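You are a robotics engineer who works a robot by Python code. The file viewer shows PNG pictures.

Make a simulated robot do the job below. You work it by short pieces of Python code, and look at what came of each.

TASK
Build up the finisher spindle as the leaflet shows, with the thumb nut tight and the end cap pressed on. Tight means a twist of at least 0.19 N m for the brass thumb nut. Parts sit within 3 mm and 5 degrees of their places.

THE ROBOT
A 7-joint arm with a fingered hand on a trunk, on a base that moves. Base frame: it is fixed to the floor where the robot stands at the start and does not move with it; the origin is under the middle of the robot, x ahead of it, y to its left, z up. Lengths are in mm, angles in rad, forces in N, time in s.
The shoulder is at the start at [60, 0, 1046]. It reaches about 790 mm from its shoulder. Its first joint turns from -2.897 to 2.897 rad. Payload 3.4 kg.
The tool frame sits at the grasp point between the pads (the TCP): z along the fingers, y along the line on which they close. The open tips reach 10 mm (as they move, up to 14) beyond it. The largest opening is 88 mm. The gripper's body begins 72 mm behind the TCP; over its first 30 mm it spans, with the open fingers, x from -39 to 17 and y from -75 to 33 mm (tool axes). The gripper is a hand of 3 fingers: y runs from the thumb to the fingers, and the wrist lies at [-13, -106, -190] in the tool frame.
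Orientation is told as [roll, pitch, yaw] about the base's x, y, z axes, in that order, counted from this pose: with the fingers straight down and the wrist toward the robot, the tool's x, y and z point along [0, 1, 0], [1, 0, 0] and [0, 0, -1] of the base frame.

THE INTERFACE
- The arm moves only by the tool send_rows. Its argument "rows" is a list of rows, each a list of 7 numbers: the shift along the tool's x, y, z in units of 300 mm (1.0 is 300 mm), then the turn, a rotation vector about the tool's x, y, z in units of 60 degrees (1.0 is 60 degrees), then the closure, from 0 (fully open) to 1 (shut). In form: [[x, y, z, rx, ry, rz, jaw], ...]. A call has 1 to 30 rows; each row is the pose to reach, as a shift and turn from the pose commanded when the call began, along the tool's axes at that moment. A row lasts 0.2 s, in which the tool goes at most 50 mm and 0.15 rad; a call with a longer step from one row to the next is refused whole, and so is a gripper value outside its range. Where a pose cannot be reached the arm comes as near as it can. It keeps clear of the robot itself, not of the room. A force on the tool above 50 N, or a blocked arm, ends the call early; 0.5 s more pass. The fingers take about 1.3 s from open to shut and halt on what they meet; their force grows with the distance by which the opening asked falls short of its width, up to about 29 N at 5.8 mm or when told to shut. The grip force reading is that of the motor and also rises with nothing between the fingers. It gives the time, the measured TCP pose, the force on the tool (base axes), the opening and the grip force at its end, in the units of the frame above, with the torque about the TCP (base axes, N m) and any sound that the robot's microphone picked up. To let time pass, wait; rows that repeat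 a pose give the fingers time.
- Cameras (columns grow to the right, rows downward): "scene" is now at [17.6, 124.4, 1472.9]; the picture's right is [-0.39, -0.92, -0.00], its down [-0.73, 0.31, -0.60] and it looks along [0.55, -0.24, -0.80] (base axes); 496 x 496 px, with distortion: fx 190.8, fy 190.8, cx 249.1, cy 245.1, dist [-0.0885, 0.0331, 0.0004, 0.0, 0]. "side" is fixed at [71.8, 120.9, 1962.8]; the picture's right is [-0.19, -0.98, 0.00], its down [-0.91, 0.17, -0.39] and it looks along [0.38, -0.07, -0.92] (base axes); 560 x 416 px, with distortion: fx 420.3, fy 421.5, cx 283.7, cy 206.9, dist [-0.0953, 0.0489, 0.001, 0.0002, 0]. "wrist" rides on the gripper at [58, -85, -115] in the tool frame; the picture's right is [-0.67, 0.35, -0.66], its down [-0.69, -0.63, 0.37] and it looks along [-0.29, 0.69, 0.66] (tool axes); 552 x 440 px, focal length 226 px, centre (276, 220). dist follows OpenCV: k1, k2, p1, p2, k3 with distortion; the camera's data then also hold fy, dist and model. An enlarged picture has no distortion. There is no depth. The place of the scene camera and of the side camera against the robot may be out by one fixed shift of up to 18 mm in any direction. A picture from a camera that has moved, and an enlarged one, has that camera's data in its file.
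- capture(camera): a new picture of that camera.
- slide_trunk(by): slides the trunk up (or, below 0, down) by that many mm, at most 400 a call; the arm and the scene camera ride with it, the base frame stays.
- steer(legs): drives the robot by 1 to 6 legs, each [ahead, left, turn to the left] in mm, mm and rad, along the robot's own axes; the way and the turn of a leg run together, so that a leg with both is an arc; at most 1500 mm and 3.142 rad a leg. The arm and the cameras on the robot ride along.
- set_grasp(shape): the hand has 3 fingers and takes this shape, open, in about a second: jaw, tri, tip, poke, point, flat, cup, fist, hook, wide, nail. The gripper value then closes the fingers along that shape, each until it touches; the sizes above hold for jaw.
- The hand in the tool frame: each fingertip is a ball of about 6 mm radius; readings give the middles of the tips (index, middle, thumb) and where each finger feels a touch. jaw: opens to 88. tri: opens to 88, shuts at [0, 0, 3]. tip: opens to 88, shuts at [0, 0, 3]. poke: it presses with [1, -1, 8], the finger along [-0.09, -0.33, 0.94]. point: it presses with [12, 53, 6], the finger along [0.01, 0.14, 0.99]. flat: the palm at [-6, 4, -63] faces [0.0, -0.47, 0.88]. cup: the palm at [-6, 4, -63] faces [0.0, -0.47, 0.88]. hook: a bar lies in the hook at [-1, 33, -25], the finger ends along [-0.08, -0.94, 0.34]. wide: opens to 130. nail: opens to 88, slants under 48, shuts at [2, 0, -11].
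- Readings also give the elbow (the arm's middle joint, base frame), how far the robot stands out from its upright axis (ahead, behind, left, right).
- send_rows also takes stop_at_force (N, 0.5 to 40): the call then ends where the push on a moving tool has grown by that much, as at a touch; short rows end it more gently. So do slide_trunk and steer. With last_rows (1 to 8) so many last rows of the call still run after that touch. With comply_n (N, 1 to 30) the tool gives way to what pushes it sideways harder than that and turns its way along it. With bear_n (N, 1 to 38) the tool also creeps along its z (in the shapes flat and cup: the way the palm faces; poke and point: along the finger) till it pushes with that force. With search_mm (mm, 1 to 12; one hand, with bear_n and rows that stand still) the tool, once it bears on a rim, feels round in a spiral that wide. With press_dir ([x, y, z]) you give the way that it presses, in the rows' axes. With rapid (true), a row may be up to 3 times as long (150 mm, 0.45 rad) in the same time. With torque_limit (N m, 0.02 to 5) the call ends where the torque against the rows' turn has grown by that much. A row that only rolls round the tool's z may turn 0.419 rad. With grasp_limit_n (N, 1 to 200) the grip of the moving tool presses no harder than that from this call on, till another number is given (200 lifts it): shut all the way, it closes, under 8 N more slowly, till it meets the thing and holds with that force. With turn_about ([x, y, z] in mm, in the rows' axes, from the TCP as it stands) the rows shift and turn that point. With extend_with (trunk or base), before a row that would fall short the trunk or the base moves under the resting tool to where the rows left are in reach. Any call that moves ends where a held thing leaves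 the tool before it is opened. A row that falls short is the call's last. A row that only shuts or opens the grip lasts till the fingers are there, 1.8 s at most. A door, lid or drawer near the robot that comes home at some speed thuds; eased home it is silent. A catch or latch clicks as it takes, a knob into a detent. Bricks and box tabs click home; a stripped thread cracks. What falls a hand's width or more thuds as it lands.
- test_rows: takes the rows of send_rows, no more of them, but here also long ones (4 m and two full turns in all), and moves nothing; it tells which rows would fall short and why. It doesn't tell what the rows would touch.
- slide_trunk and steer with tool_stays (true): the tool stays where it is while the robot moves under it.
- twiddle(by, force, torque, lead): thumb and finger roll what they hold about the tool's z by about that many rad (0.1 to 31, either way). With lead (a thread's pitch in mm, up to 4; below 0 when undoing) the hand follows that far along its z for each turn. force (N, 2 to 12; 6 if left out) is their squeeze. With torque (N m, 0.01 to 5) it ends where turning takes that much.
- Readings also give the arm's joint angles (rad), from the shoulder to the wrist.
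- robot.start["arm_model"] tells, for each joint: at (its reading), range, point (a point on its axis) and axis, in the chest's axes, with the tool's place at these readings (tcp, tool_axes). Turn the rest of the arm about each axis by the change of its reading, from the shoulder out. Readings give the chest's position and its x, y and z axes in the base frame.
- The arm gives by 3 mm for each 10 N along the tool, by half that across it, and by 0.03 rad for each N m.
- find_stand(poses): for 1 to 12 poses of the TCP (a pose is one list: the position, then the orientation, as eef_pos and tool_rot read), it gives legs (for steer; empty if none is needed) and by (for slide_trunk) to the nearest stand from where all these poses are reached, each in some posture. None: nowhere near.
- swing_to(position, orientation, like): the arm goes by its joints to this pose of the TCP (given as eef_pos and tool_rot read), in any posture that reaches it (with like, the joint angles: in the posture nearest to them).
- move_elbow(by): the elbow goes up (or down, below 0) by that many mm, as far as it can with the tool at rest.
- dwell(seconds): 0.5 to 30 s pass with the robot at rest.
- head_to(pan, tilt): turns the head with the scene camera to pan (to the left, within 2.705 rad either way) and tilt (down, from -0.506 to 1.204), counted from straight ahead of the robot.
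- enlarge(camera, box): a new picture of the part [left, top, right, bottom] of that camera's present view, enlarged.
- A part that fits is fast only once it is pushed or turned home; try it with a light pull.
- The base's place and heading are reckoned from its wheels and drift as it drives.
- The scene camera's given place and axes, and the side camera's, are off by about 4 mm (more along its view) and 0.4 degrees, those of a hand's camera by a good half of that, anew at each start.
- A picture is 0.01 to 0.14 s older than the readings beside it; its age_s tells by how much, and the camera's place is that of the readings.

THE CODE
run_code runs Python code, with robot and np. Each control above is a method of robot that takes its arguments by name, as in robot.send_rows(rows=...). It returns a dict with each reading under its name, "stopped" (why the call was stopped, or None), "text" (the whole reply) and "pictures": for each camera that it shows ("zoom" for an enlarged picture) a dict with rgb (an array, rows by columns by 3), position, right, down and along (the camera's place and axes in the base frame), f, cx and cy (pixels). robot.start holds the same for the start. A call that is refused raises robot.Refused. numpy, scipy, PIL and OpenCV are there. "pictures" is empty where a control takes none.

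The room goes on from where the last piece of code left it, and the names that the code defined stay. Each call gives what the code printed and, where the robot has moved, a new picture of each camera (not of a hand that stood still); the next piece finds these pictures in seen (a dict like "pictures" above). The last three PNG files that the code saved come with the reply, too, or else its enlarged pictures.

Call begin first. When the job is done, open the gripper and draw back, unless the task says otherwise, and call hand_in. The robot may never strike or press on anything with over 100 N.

Request:
begin()

```text
The code runs in /workdir/runs/start0.
time: 0.0
eef_pos: [243.1, -297.5, 1137.0]
tool_rot: [0.0, -0.001, 0.001]
contact_force: [0.2, 0.7, 0.2]
torque: [-0.01, 0.03, 0.0]
width: 87.6
grasp_force: 0.1
shape: jaw
fingertips: [[5.0, 48.4, 2.2], [-8.6, 49.6, 3.3], [-0.1, -49.9, 0.9]]
joint angles: [0.159, -0.222, -1.007, 1.724, 0.419, 1.293, -1.246]
elbow: [14.5, -25.3, 1301.3]
trunk travel left (down, up): [-519.0, 71.0]
robot x, y, heading: [1.6, 1.2, 0.002]
stands out: [307.0, 245.0, 239.0, 353.0]
chest position: [-1.5, -0.3, 1046.9]
chest axes: [[1.0, 0.0, 0.0009], [0.0, 1.0, -0.0001], [-0.0009, 0.0001, 1.0]]
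head pan, tilt: [-0.403, 0.925]
at 0 s; pictures: scene, wrist, side
```

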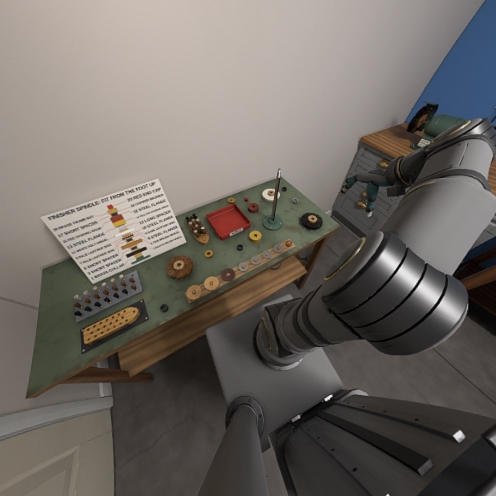

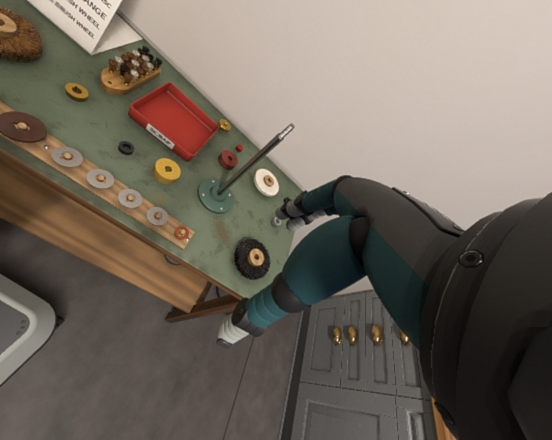

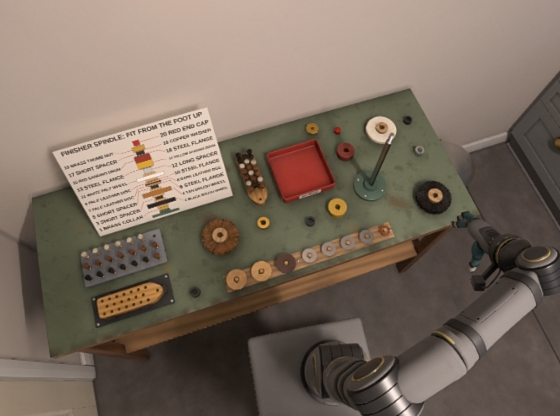

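```python
from PIL import Image
import cv2, json
def save(p,name):
    Image.fromarray(p['rgb']).save(name)
r=robot.enlarge(camera='side',box=[45,100,245,240]); save(r['pictures']['zoom'],'a.png'); print(r['text']); print({k:v for k,v in r['pictures']['zoom'].items() if k!='rgb'}, r['pictures']['zoom']['rgb'].shape)
r=robot.enlarge(camera='scene',box=[35,170,195,290]); save(r['pictures']['zoom'],'b.png')
r=robot.enlarge(camera='side',box=[280,90,470,260]); save(r['pictures']['zoom'],'c.png')
print(robot.start.keys()); print(robot.start['arm_model'])
```

```text
2.69 times; it has an f, cx and cy of its own
{'position': array([  71.8,  120.9, 1962.8]), 'right': array([-0.1888, -0.982 ,  0.    ]), 'down': array([-0.9062,  0.1742, -0.3853]), 'along': array([ 0.3783, -0.0727, -0.9228]), 'f': 1132.4, 'cx': 664.3, 'cy': 309.8, 'age_s': 0.11} (414, 560, 3)
dict_keys(['stopped', 'text', 'time', 'eef_pos', 'tool_rot', 'contact_force', 'torque', 'width', 'grasp_force', 'shape', 'fingertips', 'joint angles', 'elbow', 'trunk travel left (down, up)', 'robot x, y, heading', 'stands out', 'chest position', 'chest axes', 'head pan, tilt', 'pictures', 'arm_model'])
{'at': [0.15917, -0.22253, -1.00636, 1.72508, 0.4194, 1.29399, -1.24547], 'range': [[-2.86234, 2.86234], [-1.46608, 2.05949], [-2.56563, 2.56563], [0.03491, 2.56563], [-2.86234, 2.86234], [-2.00713, 2.00713], [-3.00197, 3.00197]], 'point': [[60.8, -0.1, -153.2], [60.9, -0.1, 0.3], [43.9, 2.6, 76.5], [17.5, -22.5, 258.3], [52.9, -116.7, 288.6], [139.5, -309.2, 281.5], [181.6, -309.2, 225.5]], 'axis': [[-0.0009, 0.0001, -1.0], [0.1585, 0.9874, 0.0], [-0.217, 0.0348, 0.9755], [0.8986, 0.3976, 0.1857], [0.4102, -0.9114, -0.0338], [0.7573, 0.3197, 0.5695], [0.6009, 0.0002, -0.7993]], 'slides': [False, False, False, False, False, False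, False], 'tcp': [245.2, -296.5, 91.6], 'tool_axes': [[-0.0002, 1.0, 0.0001], [1.0, 0.0002, -0.0011], [-0.0011, 0.0001, -1.0]]}
at 0 s; pictures: a.png, b.png, c.png
```

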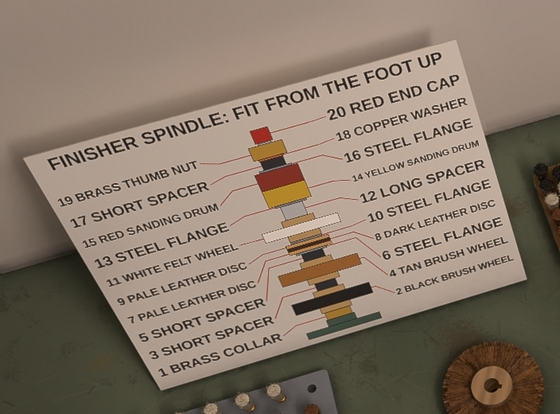

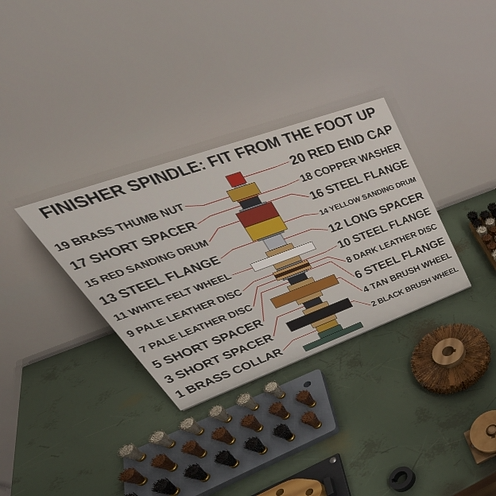

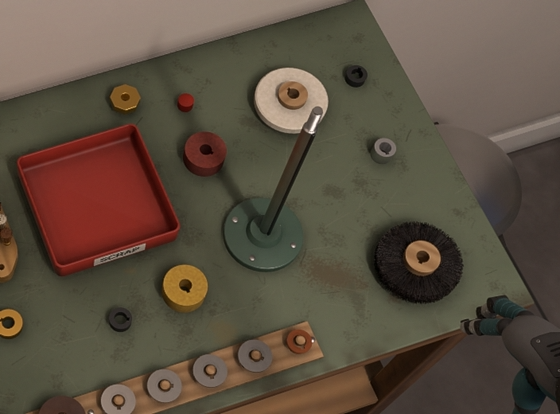

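```python
r=robot.enlarge(camera='side',box=[110,130,200,225]); save(r['pictures']['zoom'],'a.png')
r=robot.enlarge(camera='side',box=[335,115,430,210]); save(r['pictures']['zoom'],'b.png')
r=robot.enlarge(camera='side',box=[180,195,410,310]); save(r['pictures']['zoom'],'c.png')
```

```text
at 0 s; pictures: a.png, b.png, c.png
```

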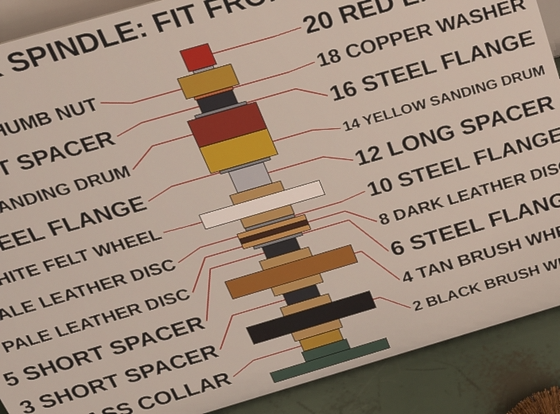

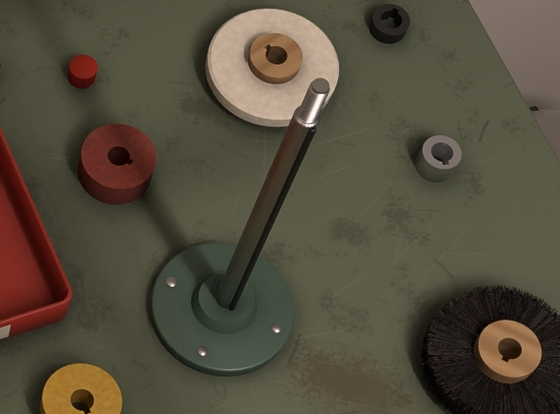

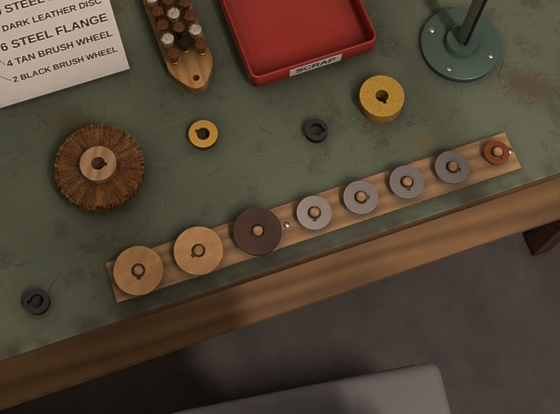

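```python
for k,p in robot.start['pictures'].items(): print(k,{a:b for a,b in p.items() if a!='rgb'})
def ray(p,uv):
    uv=np.array(uv,float).reshape(-1,2)
    if 'dist' in p and p['dist'] is not None and np.any(p['dist']):
        K=np.array([[p['f'],0,p['cx']],[0,p.get('fy',p['f']),p['cy']],[0,0,1]])
        xy=cv2.undistortPointsIter(uv.reshape(-1,1,2),K,np.array(p['dist'],float),None,None,(cv2.TERM_CRITERIA_COUNT|cv2.TERM_CRITERIA_EPS,50,1e-9)).reshape(-1,2)
    else:
        xy=(uv-[p['cx'],p['cy']])/[p['f'],p.get('fy',p['f'])]
    d=xy[:,:1]*np.array(p['right'])+xy[:,1:]*np.array(p['down'])+np.array(p['along'])
    return d/np.linalg.norm(d,axis=1,keepdims=True)
def onz(p,uv,z):
    d=ray(p,uv); o=np.array(p['position'],float)
    q=o+d*((z-o[2])/d[:,2:3])
    return q[0] if np.ndim(uv)==1 else q
def proj(p,X):
    one=np.ndim(X)==1
    X=np.array(X,float).reshape(-1,3)-np.array(p['position'])
    x=X@np.array(p['right'])/(X@np.array(p['along'])); y=X@np.array(p['down'])/(X@np.array(p['along']))
    if 'dist' in p and p['dist'] is not None:
        k1,k2,p1,p2,k3=p['dist']; r2=x*x+y*y; s=1+k1*r2+k2*r2**2+k3*r2**3
        x,y=x*s+2*p1*x*y+p2*(r2+2*x*x), y*s+p1*(r2+2*y*y)+2*p2*x*y
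    u=np.stack([p['cx']+p['f']*x,p['cy']+p.get('fy',p['f'])*y],1)
    return u[0] if one else u
def tri(obs):
    A=np.zeros((3,3));b=np.zeros(3)
    for p,uv in obs:
        d=ray(p,uv)[0]; M=np.eye(3)-np.outer(d,d); A+=M; b+=M@np.array(p['position'])
    X=np.linalg.solve(A,b)
    res=[np.linalg.norm(np.cross(ray(p,uv)[0],X-np.array(p['position']))) for p,uv in obs]
    return X,np.round(res,1)
S=robot.start['pictures']
for n,a,b,c in [('top',(394.5,134),(279.5,170),(291,127)),('yellow',(337,206),(255.5,235),(167,168)),('collar',(263,222),(209,253.5),(77,91)),('black',(435,195),(312.5,218),(256,257)),('white',(381,127),(270.5,192.5),(269,180)),('copper',(385,230),(288.5,243),(181,232))]:
    print(n,tri([(S['side'],a),(S['scene'],b),(S['wrist'],c)]),tri([(S['side'],a),(S['wrist'],c)]))
r=robot.enlarge(camera='scene',box=[235,160,325,250]); save(r['pictures']['zoom'],'a.png')
r=robot.enlarge(camera='wrist',box=[180,110,310,230]); save(r['pictures']['zoom'],'b.png')
r=robot.enlarge(camera='wrist',box=[0,90,200,260]); save(r['pictures']['zoom'],'c.png')
```

```text
scene {'position': array([  17.6,  124.4, 1472.9]), 'right': array([-3.928e-01, -9.196e-01, -2.000e-04]), 'down': array([-0.7336,  0.3135, -0.603 ]), 'along': array([ 0.5546, -0.2367, -0.7977]), 'f': 190.8, 'cx': 249.1, 'cy': 245.1, 'fy': 190.8, 'dist': array([-0.0885,  0.0331,  0.0004,  0.    ,  0.    ]), 'model': 'radial', 'age_s': 0.121}
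wrist {'position': array([ 158.4, -239.8, 1250.4]), 'right': array([ 0.3485, -0.6697,  0.6558]), 'down': array([-0.6285, -0.686 , -0.3666]), 'along': array([ 0.6953, -0.2845, -0.66  ]), 'f': 225.5, 'cx': 276.0, 'cy': 220.0, 'age_s': 0.09}
side {'position': array([  71.8,  120.9, 1962.8]), 'right': array([-0.1888, -0.982 ,  0.    ]), 'down': array([-0.9062,  0.1742, -0.3853]), 'along': array([ 0.3783, -0.0727, -0.9228]), 'f': 420.3, 'cx': 283.7, 'cy': 206.9, 'fy': 421.5, 'dist': array([-0.0953,  0.0489,  0.001 ,  0.0002,  0.    ]), 'model': 'radial', 'age_s': 0.11}
top (array([ 595.18906033, -261.6373111 , 1050.71075398]), array([ 7.7, 11.4,  7.5])) (array([ 590.03973009, -264.09187032, 1047.59734783]), array([4.6, 4.6]))
yellow (array([ 531.18978689, -132.9721228 ,  774.94571149]), array([ 1. , 12.2, 11.9])) (array([ 532.37019465, -133.80675274,  760.09343605]), array([4.9, 4.9]))
collar (array([528.53339471,  98.58477476, 758.71610998]), array([ 0.9, 10.8, 10.6])) (array([527.26857349,  99.49018372, 749.50974315]), array([4.7, 4.7]))
black (array([ 506.09667766, -439.66791831,  789.85808959]), array([ 2.5, 15.4, 13. ])) (array([ 516.42859576, -455.62953682,  754.24524884]), array([0.5, 0.5]))
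white (array([ 788.77002042, -348.22833176,  774.04146371]), array([ 5.6, 14.5,  9.2])) (array([ 788.68744991, -352.48640757,  763.3187563 ]), array([0.3, 0.3]))
copper (array([ 429.9888197 , -257.93006375,  770.79691841]), array([ 1.9, 13. , 11.7])) (array([ 431.33127456, -262.64822104,  750.86658374]), array([4.1, 4.1]))
at 0 s; pictures: a.png, b.png, c.png
```

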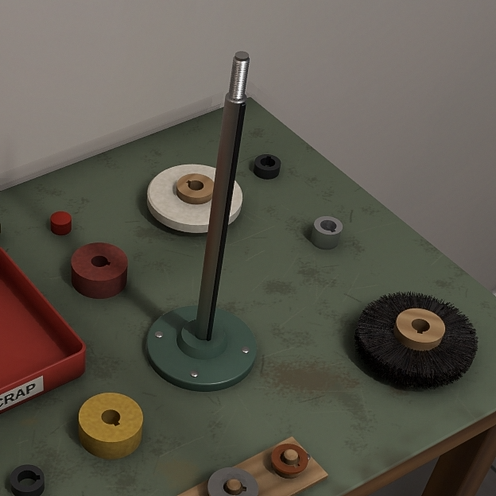

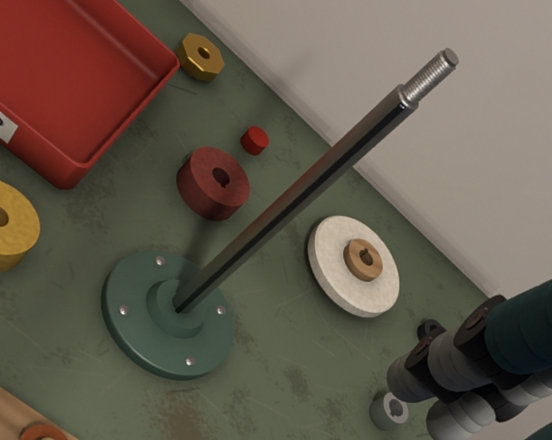

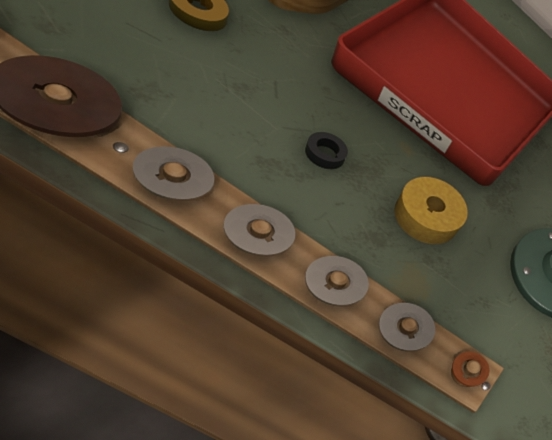

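```python
r=robot.enlarge(camera='scene',box=[325,140,415,230]); save(r['pictures']['zoom'],'a.png')
r=robot.enlarge(camera='scene',box=[180,235,300,315]); save(r['pictures']['zoom'],'b.png')
r=robot.enlarge(camera='side',box=[220,225,320,300]); save(r['pictures']['zoom'],'c.png')
for n,uv in [('sp1',(195,292)),('tan',(220,235)),('pale1',(236,279)),('pale2',(261,270)),('dark',(285,262)),('f1',(310,255)),('f2',(328,249)),('f3',(348,242)),('f4',(366,236)),('cu',(385,230)),('sp2',(310,221)),('sp3',(407,120)),('long',(419,150)),('nut',(312,129)),('cap',(337,130)),('red',(345,151)),('foot',(370,187))]:
    print(n,onz(S['side'],uv,750).round())
for uv in [(50,357),(474,222),(412,88),(34,196)]: print(onz(S['side'],uv,735).round())
for uv in [(248,338),(360,319),(253,410)]: print(onz(S['side'],uv,300).round())
```

```text
sp1 [355. 329. 750.]
tan [515. 234. 750.]
pale1 [371. 206. 750.]
pale2 [384. 129. 750.]
dark [395.  55. 750.]
f1 [402. -23. 750.]
f2 [410. -80. 750.]
f3 [ 419. -144.  750.]
f4 [ 427. -203.  750.]
cu [ 435. -266.  750.]
sp2 [508. -45. 750.]
sp3 [ 808. -456.  750.]
long [ 686. -459.  750.]
nut [ 832. -123.  750.]
cap [ 813. -206.  750.]
red [ 728. -213.  750.]
foot [ 585. -259.  750.]
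[249. 763. 735.]
[ 410. -559.  735.]
[ 948. -525.  735.]
[769. 826. 735.]
[247. 226. 300.]
[ 235. -213.  300.]
[ -7. 250. 300.]
at 0 s; pictures: a.png, b.png, c.png
```

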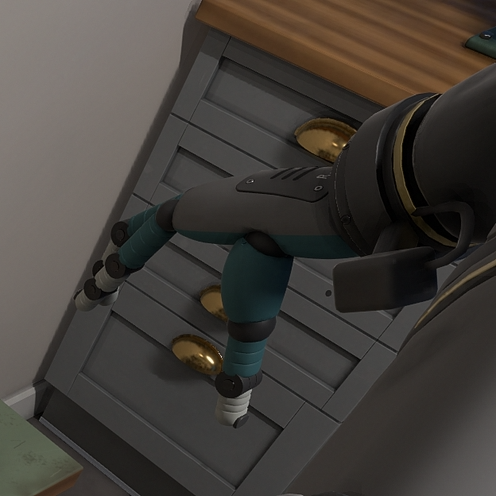

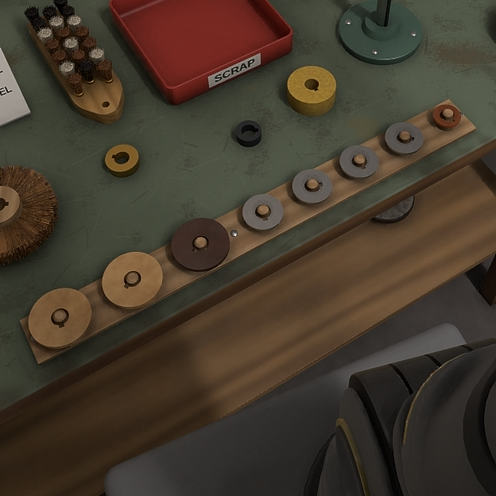

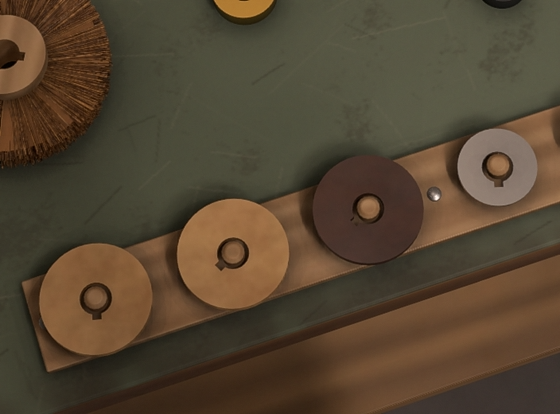

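```python
src=r'''
from scipy.spatial.transform import Rotation as Rot
from scipy.optimize import least_squares
R0=np.array([[0,1,0],[1,0,0],[0,0,-1]],float).T
def rpy2R(a): return Rot.from_euler('xyz',a).as_matrix()@R0
def R2rpy(R): return Rot.from_matrix(R@R0.T).as_euler('xyz')
def rv(v): return Rot.from_rotvec(v).as_matrix()
D=np.pi/180
def ori(yaw,tilt=0,lean=0):
    # yaw about base z (deg); tilt about tool y (deg): world-up in tool = (sin,0,-cos); lean about tool x
    return rv([0,0,yaw*D])@R0@rv([lean*D,0,0])@rv([0,tilt*D,0])
class St: pass
st=St(); st.r=robot.start; st.jaw=0.0
def upd(r):
    if 'eef_pos' in r: st.r=r
    return r
def P(): return np.array(st.r['eef_pos'],float)
def RR(): return rpy2R(st.r['tool_rot'])
def Q(): return np.array(st.r['joint angles'])
def brief(r=None):
    r=r or st.r
    print('t',r['time'],'p',r['eef_pos'],'rot',r['tool_rot'],'F',r['contact_force'],'T',r['torque'],'w',r['width'],'g',r['grasp_force'],'STOP:'+str(r['stopped']) if r['stopped'] else '')
def mkrows(p,R,jaw,step=40,rstep=0.12,p0=None,Rs=None):
    p0=P() if p0 is None else p0; Rs=RR() if Rs is None else Rs
    d=Rs.T@(np.array(p,float)-p0); w=Rot.from_matrix(Rs.T@R).as_rotvec()
    n=int(max(1,np.ceil(np.linalg.norm(d)/step),np.ceil(np.linalg.norm(w)/rstep)))
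    return [list(d*k/n/300)+list(w*k/n/(np.pi/3))+[jaw] for k in range(1,n+1)]
def send(rows,**kw):
    rows=[[float(x) for x in r] for r in rows]
    r=upd(robot.send_rows(rows=rows,**kw)); st.jaw=rows[-1][6]; return r
def test(p,R):
    rows=mkrows(p,R,st.jaw)
    if len(rows)>30: rows=[rows[-1]]
    return robot.test_rows(rows=[[float(x) for x in r] for r in rows])['text']
def go(p,R=None,jaw=None,step=40,rstep=0.12,**kw):
    R=RR() if R is None else R; jaw=st.jaw if jaw is None else jaw
    while True:
        rows=mkrows(p,R,jaw,step,rstep)
        r=send(rows[:30],**kw)
        if r['stopped'] or len(rows)<=30: break
    if r['stopped']: print('stopped:',r['stopped'])
    return r
AM=robot.start['arm_model']
q_at=np.array(AM['at']); qr=np.array(AM['range']); jp=np.array(AM['point']); ja=np.array(AM['axis']); ja/=np.linalg.norm(ja,axis=1,keepdims=True)
def fk(q,allp=False):
    R=np.eye(3);t=np.zeros(3);pts=[]
    for i in range(7):
        pts.append(R@jp[i]+t)
        Ri=rv(ja[i]*(q[i]-q_at[i])); t=R@(jp[i]-Ri@jp[i])+t; R=R@Ri
    p=R@np.array(AM['tcp'])+t; Rt=R@np.array(AM['tool_axes']).T
    return (p,Rt,np.array(pts)) if allp else (p,Rt)
def chest(): return np.array(st.r['chest position'],float),np.array(st.r['chest axes']).T
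def ik(p,R,q0,ch=None,wreg=2.0,margin=0.08):
    c,C=ch or chest(); pl=C.T@(np.array(p)-c); Rl=C.T@R
    lo=qr[:,0]+margin; hi=qr[:,1]-margin
    def f(q):
        a,b=fk(q); return np.r_[a-pl,200*Rot.from_matrix(Rl.T@b).as_rotvec(),wreg*(q-q0)]
    s=least_squares(f,np.clip(q0,lo+1e-3,hi-1e-3),bounds=(lo,hi),max_nfev=60)
    return s.x,np.linalg.norm(s.fun[:6])
def cap(c='wrist'): return robot.capture(camera=c)['pictures'][c]
SZ={'wrist':(552,440),'scene':(496,496),'side':(560,416)}
def zoom(c,uv,half):
    W,H=SZ[c]; hy=half*H/W
    u=min(max(uv[0],half),W-half); v=min(max(uv[1],hy),H-hy)
    return robot.enlarge(camera=c,box=[int(round(u-half)),int(round(v-hy)),int(round(u+half)),int(round(v+hy))])['pictures']['zoom']
def zoomat(c,X,mm,pic=None):
    pic=pic or cap(c); uv=proj(pic,X); dist=(np.array(X)-pic['position'])@pic['along']
    return zoom(c,uv,max(SZ[c][0]/12,mm*pic['f']/dist))
def mosaic(ims,name,cols=2):
    ims=[i['rgb'] if isinstance(i,dict) else i for i in ims]
    h=max(i.shape[0] for i in ims); w=max(i.shape[1] for i in ims); rows=-(-len(ims)//cols)
    M=np.zeros((h*rows,w*min(cols,len(ims)),3),np.uint8)
    for k,i in enumerate(ims): M[k//cols*h:k//cols*h+i.shape[0],k%cols*w:k%cols*w+i.shape[1]]=i
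    Image.fromarray(M).save(name)
'''
exec(src)
print(ori(0,35).T@[0,0,1])
print(fk(Q())[0]+chest()[0])
for yaw in [-90,-60,-30,0,30,60,90]:
    for tilt in [0,35]:
        out=[]
        for z in [780,1080]:
            q,e=ik([590,-263,z],ori(yaw,tilt),Q()); out.append((np.round(q,1).tolist(),round(e)))
        print(yaw,tilt,out)
print(test([500,-280,1137],ori(0)))
print(robot.find_stand(poses=[[590,-263,1080,0,0,0],[590,-263,770,0,0,0],[810,-456,750,0,0,0],[830,-123,750,0,0,0]])['text'])
```

```text
[ 0.57357644  0.         -0.81915204]
[ 243.61991589 -297.35885284 1138.68495627]
-90 0 [([-0.1, 1.5, -1.1, 0.9, 0.6, 0.9, 1.2], 0), ([0.2, 1.1, -1.1, 0.3, 0.4, 1.6, 1.1], 7)]
-90 35 [([0.1, 1.0, -0.4, 1.6, 1.3, -0.2, 0.3], 0), ([-0.5, 0.9, -1.4, 1.4, 0.8, 0.7, 0.9], 0)]
-60 0 [([-0.2, 1.3, -1.0, 1.2, 0.9, 0.5, 0.4], 0), ([-0.1, 0.9, -1.1, 0.9, 0.5, 1.1, 0.4], 0)]
-60 35 [([0.1, 1.1, -0.6, 1.6, 2.4, 0.5, -1.1], 0), ([-0.1, 0.5, -0.9, 1.4, 1.0, 0.6, 0.1], 0)]
-30 0 [([0.2, 1.1, -0.5, 1.3, 1.1, 0.3, -0.7], 0), ([0.0, 0.7, -0.9, 1.0, 0.7, 1.0, -0.2], 0)]
-30 35 [([0.5, 1.2, -0.3, 1.2, 1.7, 0.7, -1.1], 0), ([0.4, 0.7, -0.6, 1.1, 1.2, 1.1, -0.4], 0)]
0 0 [([0.4, 1.1, -0.3, 1.2, 1.2, 0.6, -1.4], 0), ([0.3, 0.8, -0.6, 0.8, 0.9, 1.2, -0.8], 0)]
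0 35 [([0.7, 1.6, -0.3, 0.3, 1.2, 1.2, -0.9], 6), ([0.7, 1.1, -0.3, 0.2, 1.2, 1.5, -0.5], 16)]
30 0 [([0.5, 1.3, -0.3, 0.7, 1.1, 1.0, -1.6], 0), ([0.6, 1.1, -0.4, 0.2, 1.0, 1.5, -1.1], 14)]
30 35 [([0.7, 1.6, -0.2, 0.2, 1.0, 1.4, -1.2], 59), ([0.7, 1.2, -0.4, 0.2, 1.2, 1.7, -0.8], 72)]
60 0 [([0.6, 1.6, -0.3, 0.2, 1.0, 1.4, -1.8], 25), ([0.6, 1.1, -0.4, 0.2, 1.1, 1.7, -1.6], 50)]
60 35 [([0.6, 1.6, -0.1, 0.2, 0.7, 1.6, -1.5], 103), ([0.6, 1.1, -0.4, 0.2, 1.2, 1.9, -1.2], 123)]
90 0 [([0.6, 1.6, -0.2, 0.2, 0.7, 1.5, -2.2], 58), ([0.6, 1.1, -0.4, 0.2, 1.0, 1.9, -2.0], 85)]
90 35 [([0.5, 1.5, -0.1, 0.2, 0.5, 1.7, -1.9], 130), ([0.7, 1.1, 0.5, 0.4, 0.0, 1.9, -1.6], 158)]
every row is in reach
fingertips at the last pose, as now bent (base frame): [[550.0, -274.0, 1135.0], [551.0, -288.0, 1134.0], [451.0, -279.0, 1136.0]]
legs: [[225.0, -225.0, 0.0]]
by: -200.0
at 0 s; pictures: scene, wrist, side
```

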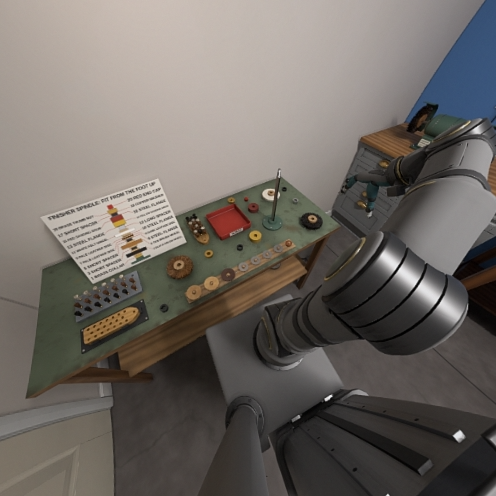

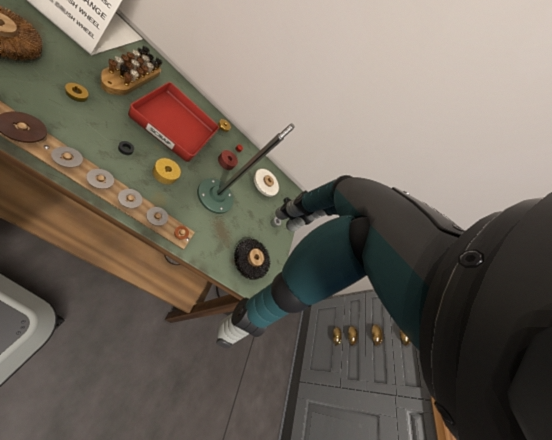

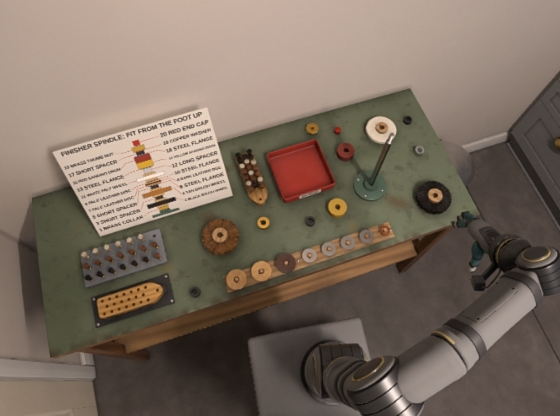

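```python
go([520,-280,1125],ori(0)); brief()
w=cap(); top0=np.array([590,-264,1047.])
z1=zoomat('wrist',top0-[0,0,20],45,w); save(z1,'a.png')
print(w['position'], RR().T@(w['position']-P()), RR().T@w['right'],RR().T@w['down'],RR().T@w['along'])
print({k:v for k,v in z1.items() if k!='rgb'})
z2=zoomat('wrist',[588,-260,750],70,w); save(z2,'b.png')
```

```text
t 2.1 p [521.1, -279.6, 1125.5] rot [0.0, -0.001, 0.001] F [-0.5, -0.7, -0.5] T [0.01, 0.0, -0.02] w 87.7 g 0.0 
[ 434.3 -221.9 1239. ] [  57.78677114  -86.62871326 -113.58668549] [-0.67134696  0.34728375 -0.65475304] [-0.68386996 -0.63075107  0.36656943] [-0.28579466  0.69385391  0.66099418]
{'position': array([ 434.3, -221.9, 1239. ]), 'right': array([ 0.3473, -0.671 ,  0.6551]), 'down': array([-0.6297, -0.6845, -0.3672]), 'along': array([ 0.6948, -0.2851, -0.6603]), 'f': 1353.1, 'cx': 570.0, 'cy': 175.0, 'age_s': 0.105}
at 2 s; pictures: scene, wrist, side, a.png, b.png
```

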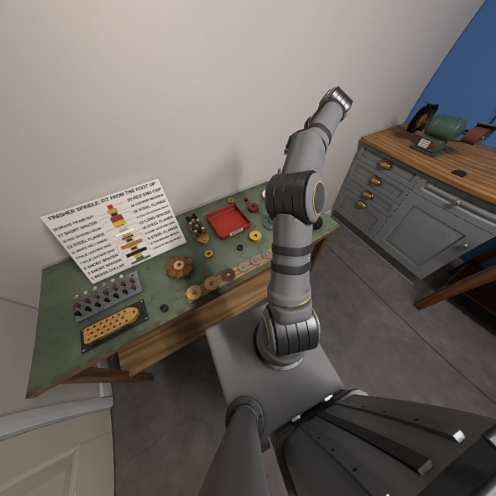

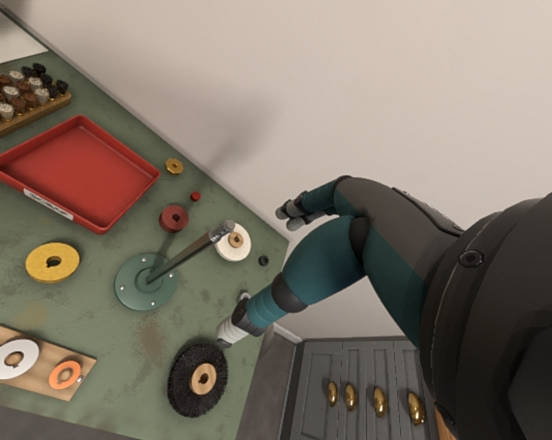

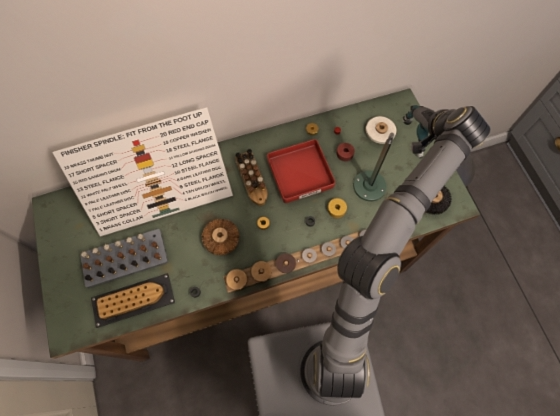

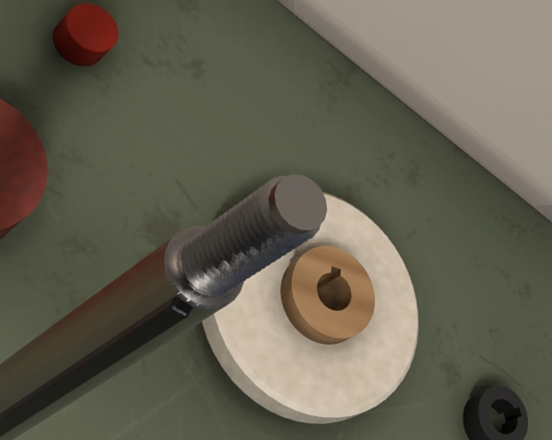

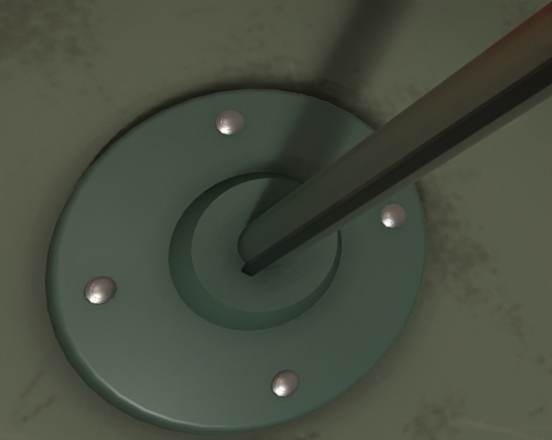

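```python
src2=r'''
def ortho(pic,c,half,n=240,ax=None):
    # top-down view, x up, y left
    s=(np.arange(n)-(n-1)/2)*2*half/n
    U,V=np.meshgrid(s,s)
    ex,ey=(np.array([1.,0,0]),np.array([0,1.,0])) if ax is None else ax
    X=np.array(c,float)[None,None]-V[...,None]*ex-U[...,None]*ey
    uv=proj(pic,X.reshape(-1,3)).reshape(n,n,2).astype(np.float32)
    return cv2.remap(pic['rgb'],uv[...,0]-PO,uv[...,1]-PO,cv2.INTER_CUBIC)
PO=0.5
def lab(im,t):
    im=im.copy(); cv2.putText(im,t,(3,14),cv2.FONT_HERSHEY_SIMPLEX,0.5,(255,255,0),1,cv2.LINE_AA); return im
'''
exec(src2)
sideuv=dict(collar=(263,222),black=(435,195),sp1=(195,292),tan=(220,235),sp2=(310,221),sp3=(407,120),pale1=(236,279),pale2=(261,270),dark=(285,262),f1=(310,255),f2=(328,249),f3=(348,242),f4=(366,236),cu=(385,230),white=(381,127),long=(419,150),yellow=(337,206),red=(345,150),nut=(312,129),cap=(337,130))
ims=[];SZm={}
for n,uv in sideuv.items():
    z=zoom('side',uv,46); SZm[n]=z; c=onz(S['side'],uv,755)
    ims.append(lab(ortho(z,c,36,220),n+str(c[:2].round())))
mosaic(ims,'a.png',5)
```

```text
at 2 s; pictures: a.png
```

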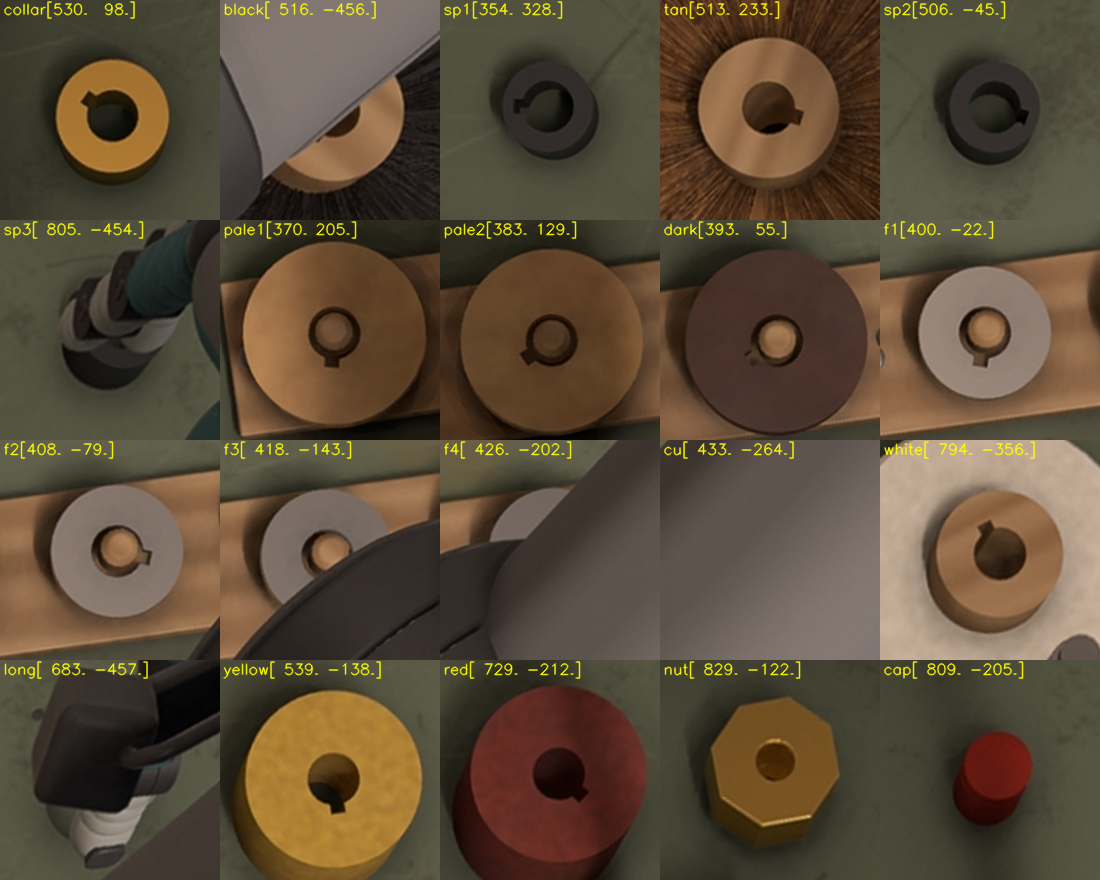

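```python
r=robot.capture(camera='wrist'); print(r['text']); print(r.keys())
for i in range(3):
    r=upd(robot.dwell(seconds=0.5)); brief(); w=cap(); print(w['position'], RR().T@(w['position']-P()), w['along'])
print(r['text'])
```

```text
taken
dict_keys(['stopped', 'text', 'taken', 'pictures'])
t 2.7 p [520.9, -279.6, 1125.7] rot [0.0, -0.003, 0.001] F [0.7, 0.4, -0.5] T [0.01, 0.0, 0.0] w 87.7 g 0.1 
[ 434.1 -221.9 1239.1] [  57.78677114  -86.40166678 -113.65971608] [ 0.6954 -0.2854 -0.6596]
t 3.2 p [520.9, -279.6, 1125.7] rot [0.0, -0.001, 0.001] F [-0.8, -0.1, 0.3] T [-0.02, 0.01, -0.01] w 87.7 g 0.0 
[ 434.  -221.9 1239.1] [  57.78687114  -86.72881316 -113.48678554] [ 0.6953 -0.2855 -0.6597]
t 3.7 p [520.9, -279.6, 1125.6] rot [0.0, -0.001, 0.001] F [-0.1, -0.1, -0.4] T [-0.02, 0.02, 0.04] w 87.7 g 0.0 
[ 434.  -221.9 1239.1] [  57.78687114  -86.72871316 -113.58678549] [ 0.6953 -0.2855 -0.6597]
time: 3.7
eef_pos: [520.9, -279.6, 1125.6]
tool_rot: [0.0, -0.001, 0.001]
contact_force: [-0.1, -0.1, -0.4]
mean force: [0.37, -0.16, 0.15]
torque: [-0.02, 0.02, 0.04]
width: 87.7
grasp_force: 0.0
shape: jaw
fingertips: [[5.0, 48.4, 2.2], [-8.6, 49.6, 3.3], [-0.1, -49.9, 0.9]]
joint angles: [0.229, 0.585, -0.81, 1.025, 0.929, 1.281, -0.948]
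elbow: [214.5, -58.5, 1250.4]
trunk travel left (down, up): [-519.0, 71.0]
robot x, y, heading: [1.6, 1.2, 0.002]
stands out: [584.0, 245.0, 239.0, 341.0]
chest position: [0.4, 0.1, 1046.5]
chest axes: [[1.0, 0.0, 0.0002], [0.0, 1.0, -0.0001], [-0.0002, 0.0001, 1.0]]
head pan, tilt: [-0.403, 0.925]
at 4 s; pictures: scene, wrist, side
```

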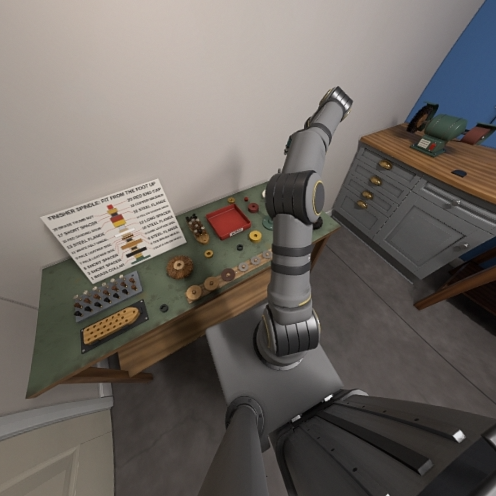

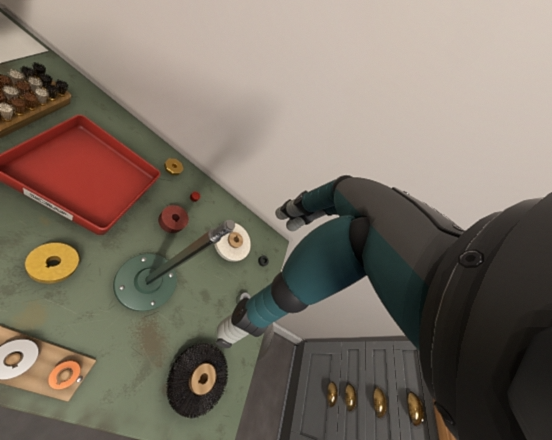

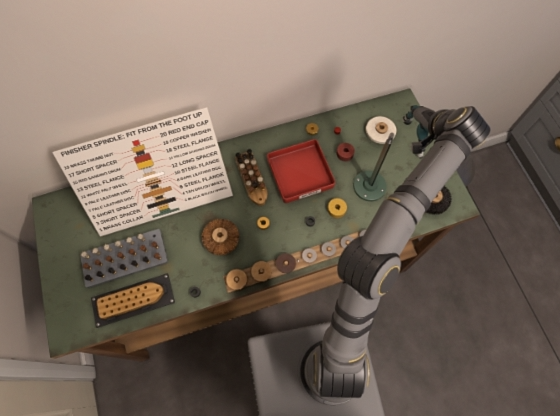

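```python
go([450,-280,1130],ori(0))
ims=[]
for sh in ['tip','nail','tri','jaw']:
    r=upd(robot.set_grasp(shape=sh)); print(sh,r['width'],r['fingertips'])
    for j in [0.3,0.5,0.7,0.9]:
        r=send([[0,0,0,0,0,0,j]]); print('  ',j,r['width'],r['fingertips'],r['grasp_force'])
        if j==0.5: ims.append(lab(zoom('wrist',(295,245),110)['rgb'],sh))
    send([[0,0,0,0,0,0,0]])
mosaic(ims,'a.png')
w=cap(); brief(); print(RR().T@(w['position']-P()))
```

```text
tip 85.7 [[0.4, 48.2, 2.4], [-8.6, -2.6, -34.7], [-0.1, -49.9, 0.9]]
   0.3 63.0 [[0.9, 35.2, 3.6], [-8.3, -2.6, -39.7], [0.4, -36.1, 2.2]] 0.2
   0.5 38.1 [[-0.3, 22.0, 3.0], [-8.3, -2.6, -39.7], [0.0, -25.3, 1.9]] 0.0
   0.7 26.2 [[-0.1, 19.2, 3.0], [-8.3, -2.6, -39.7], [-0.6, -19.3, 2.6]] 0.1
   0.9 7.5 [[1.2, 8.1, 3.1], [-8.3, -2.6, -39.7], [0.1, -8.7, 1.4]] 0.0
nail 80.2 [[0.7, 47.6, 1.9], [-8.3, -2.6, -39.7], [-0.1, -50.2, 1.1]]
   0.3 62.7 [[-0.3, 29.4, -1.3], [-8.3, -2.8, -40.7], [0.5, -31.4, -2.5]] 0.0
   0.5 43.0 [[0.2, 26.8, -10.2], [-7.3, -2.9, -40.0], [-0.9, -27.9, -11.3]] 0.1
   0.7 25.8 [[1.5, 19.5, -9.0], [-7.3, -3.0, -39.7], [0.8, -20.7, -9.8]] 0.0
   0.9 8.1 [[2.3, 10.3, -11.2], [-6.4, -2.8, -39.9], [2.9, -10.9, -12.1]] 0.2
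tri 84.4 [[6.8, 45.8, 2.8], [-8.1, 44.4, 2.6], [0.0, -50.0, 1.0]]
   0.3 63.4 [[7.1, 36.9, 4.4], [-8.1, 35.9, 2.5], [0.5, -37.6, 3.0]] 0.2
   0.5 42.6 [[7.4, 27.0, 2.9], [-7.8, 26.6, 3.3], [-0.1, -26.7, 2.8]] 0.2
   0.7 23.7 [[6.6, 15.9, 3.2], [-7.1, 16.3, 2.8], [0.6, -14.9, 1.9]] 0.1
   0.9 9.2 [[6.5, 7.9, 2.3], [-6.8, 6.6, 1.7], [-0.1, -5.8, 0.6]] 0.2
jaw 82.6 [[4.9, 49.1, 2.7], [-8.7, 49.5, 3.9], [-0.4, -50.7, 0.6]]
   0.3 63.2 [[4.9, 36.9, 3.3], [-9.4, 37.1, 3.3], [-0.5, -36.5, 1.7]] 0.0
   0.5 44.4 [[4.6, 28.3, 3.2], [-8.8, 26.5, 1.9], [0.1, -29.0, 2.8]] 0.0
   0.7 27.1 [[4.6, 17.8, 3.0], [-8.8, 17.9, 3.0], [-0.2, -19.7, 1.5]] 0.1
   0.9 8.3 [[4.6, 9.6, 2.8], [-9.1, 10.0, 2.8], [-0.1, -11.0, 1.9]] 0.0
t 48.4 p [449.2, -278.8, 1130.8] rot [-0.001, -0.002, 0.0] F [-0.5, 0.1, -0.1] T [-0.01, -0.01, 0.03] w 79.9 g 0.0 
[  57.3863009   -85.07282955 -113.72781604]
at 49 s; pictures: scene, wrist, side, a.png
```

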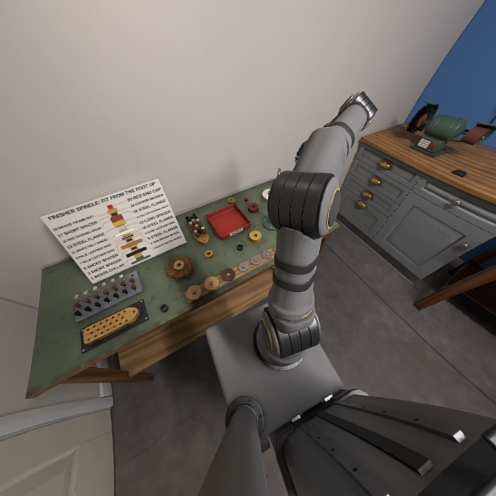

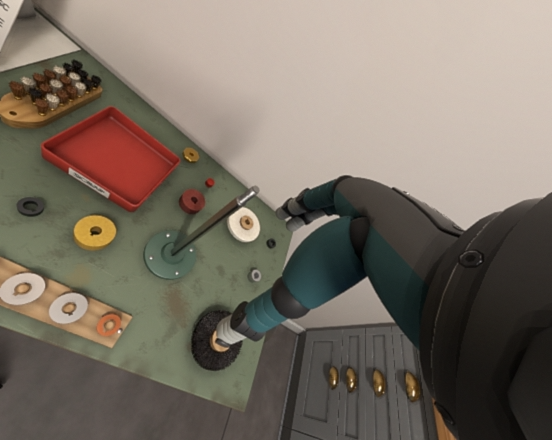

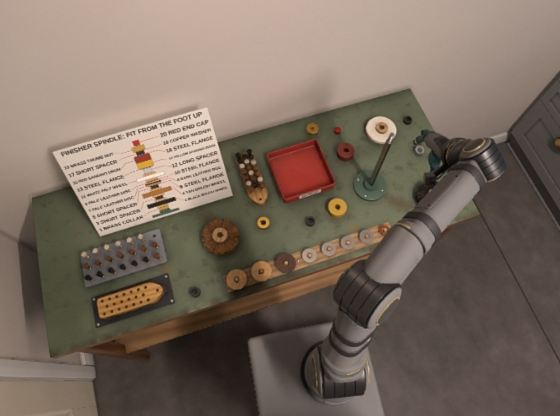

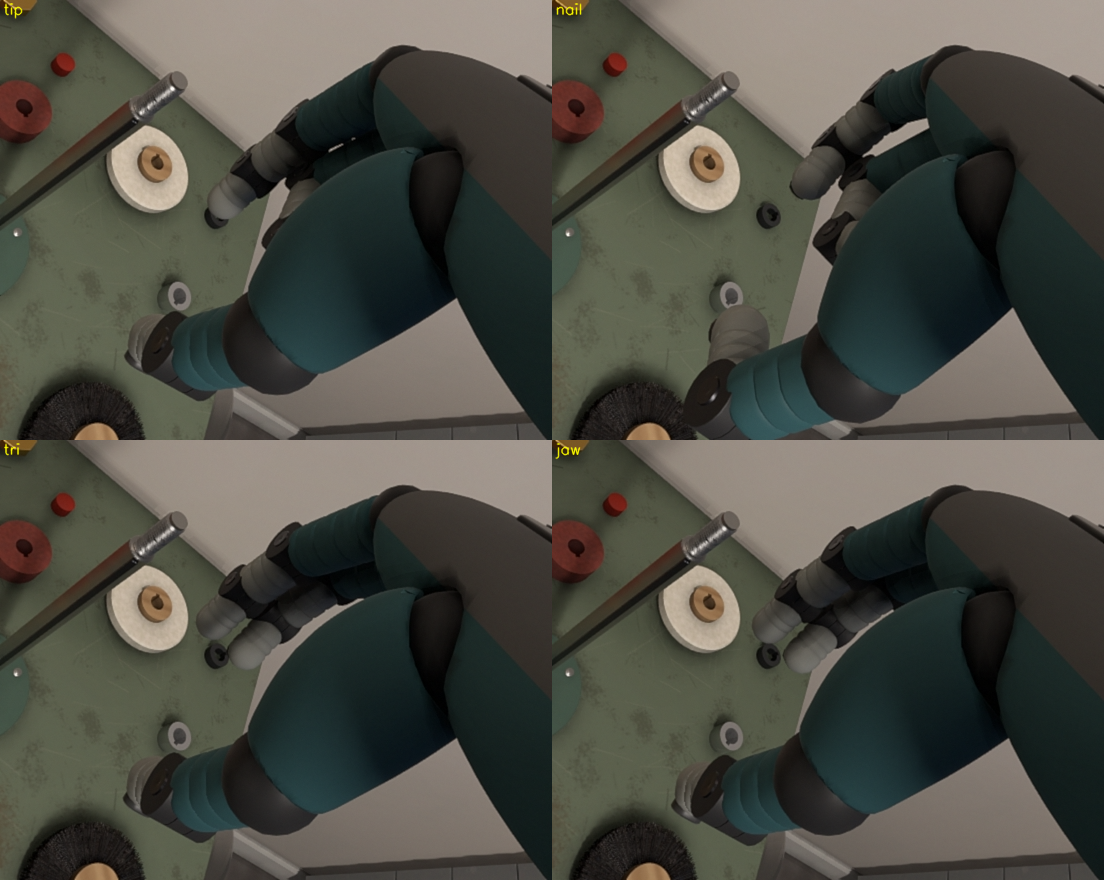

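```python
def settle(t=0.5): return upd(robot.dwell(seconds=t))
CAL=[]
foot0=np.array([588,-260,750.])
def grab_cal():
    settle(); w=cap(); d=dict(w=w,p=P(),R=RR(),q=Q())
    d['top']=zoomat('wrist',top0-[0,0,20],45,w); d['foot']=zoomat('wrist',foot0,70,w); CAL.append(d); return d
d=grab_cal(); w=d['w']
approx={n:onz(S['side'],uv,755) for n,uv in sideuv.items()}
ims=[]
for n in ['black','sp3','f3','f4','cu','long','white','red','yellow','f2']:
    z=zoomat('wrist',approx[n],40,w); ims.append(lab(ortho(z,approx[n],40,220),n))
z=zoom('side',(394,140),46); ims.append(lab(ortho(z,top0-[0,0,40],25,220),'key side'))
ims.append(lab(ortho(d['top'],top0-[0,0,40],25,220),'key wrist'))
ims.append(lab(ortho(d['foot'],foot0+[0,0,8],30,220),'foot wrist'))
mosaic(ims,'a.png',5)
for z in [150,200,250,300]: print(z,onz(S['side'],(118,346),z).round(),onz(S['side'],(420,255),z).round(),onz(S['scene'],(133,373),z).round(),onz(S['scene'],(307,275),z).round())
```

```text
150 [328. 779. 150.] [ 469. -581.  150.] [329. 747. 150.] [ 489. -570.  150.]
200 [321. 761. 200.] [ 458. -562.  200.] [317. 723. 200.] [ 471. -544.  200.]
250 [314. 742. 250.] [ 447. -542.  250.] [305. 700. 250.] [ 453. -518.  250.]
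300 [307. 724. 300.] [ 436. -523.  300.] [294. 676. 300.] [ 435. -491.  300.]
at 52 s; pictures: scene, wrist, side, a.png
```

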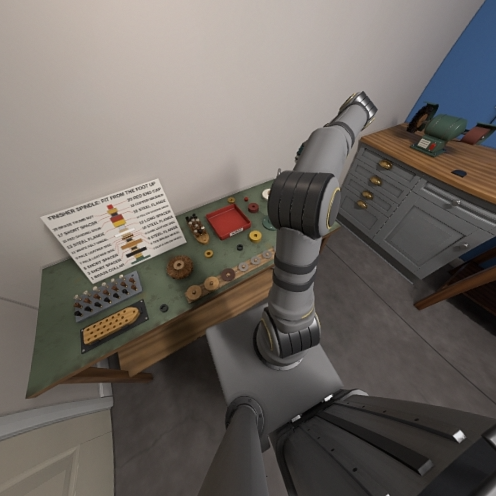

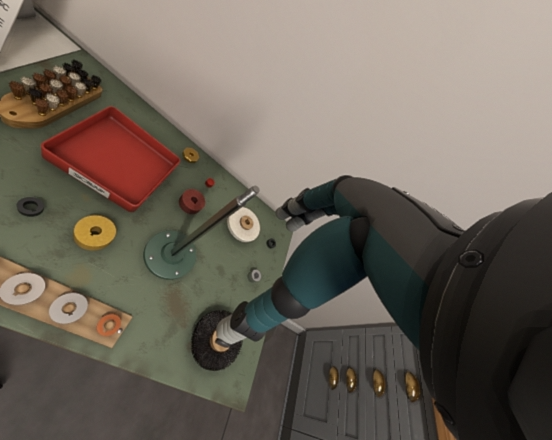

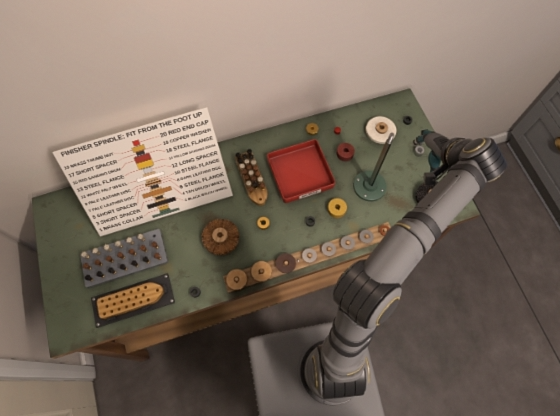

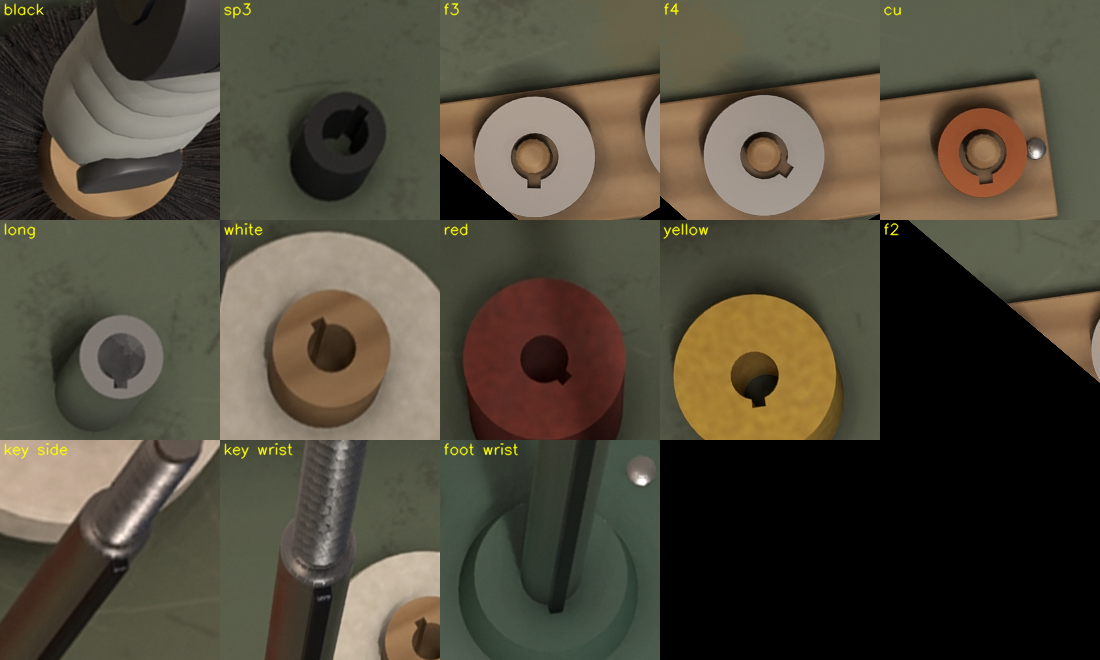

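```python
go([350,-230,1160],ori(-10)); brief()
r=upd(robot.steer(legs=[[0,-119,0.0],[0,0,0.12],[92,0,0]],stop_at_force=15)); print(r['text'])
```

```text
t 55.8 p [350.8, -229.0, 1161.4] rot [0.001, 0.006, -0.178] F [1.0, -0.5, 0.3] T [0.01, 0.0, 0.01] w 79.9 g 0.0 
time: 62.0
eef_pos: [468.7, -293.7, 1160.7]
tool_rot: [0.002, 0.008, -0.059]
contact_force: [-0.6, 0.7, 0.1]
torque: [0.01, -0.01, -0.03]
width: 79.9
grasp_force: 0.0
shape: jaw
fingertips: [[4.6, 49.4, 2.0], [-8.5, 49.7, 3.0], [-0.3, -50.2, 1.1]]
joint angles: [-0.117, -0.312, -0.784, 1.738, 0.101, 1.065, -0.552]
elbow: [99.8, -139.3, 1301.0]
trunk travel left (down, up): [-519.0, 71.0]
robot x, y, heading: [91.8, -105.0, 0.117]
stands out: [415.0, 277.0, 271.0, 281.0]
chest position: [92.6, -108.3, 1045.1]
chest axes: [[0.9929, 0.119, 0.0], [-0.119, 0.9929, -0.0002], [0.0, 0.0002, 1.0]]
head pan, tilt: [-0.403, 0.925]
at 62 s; pictures: scene, wrist, side
```

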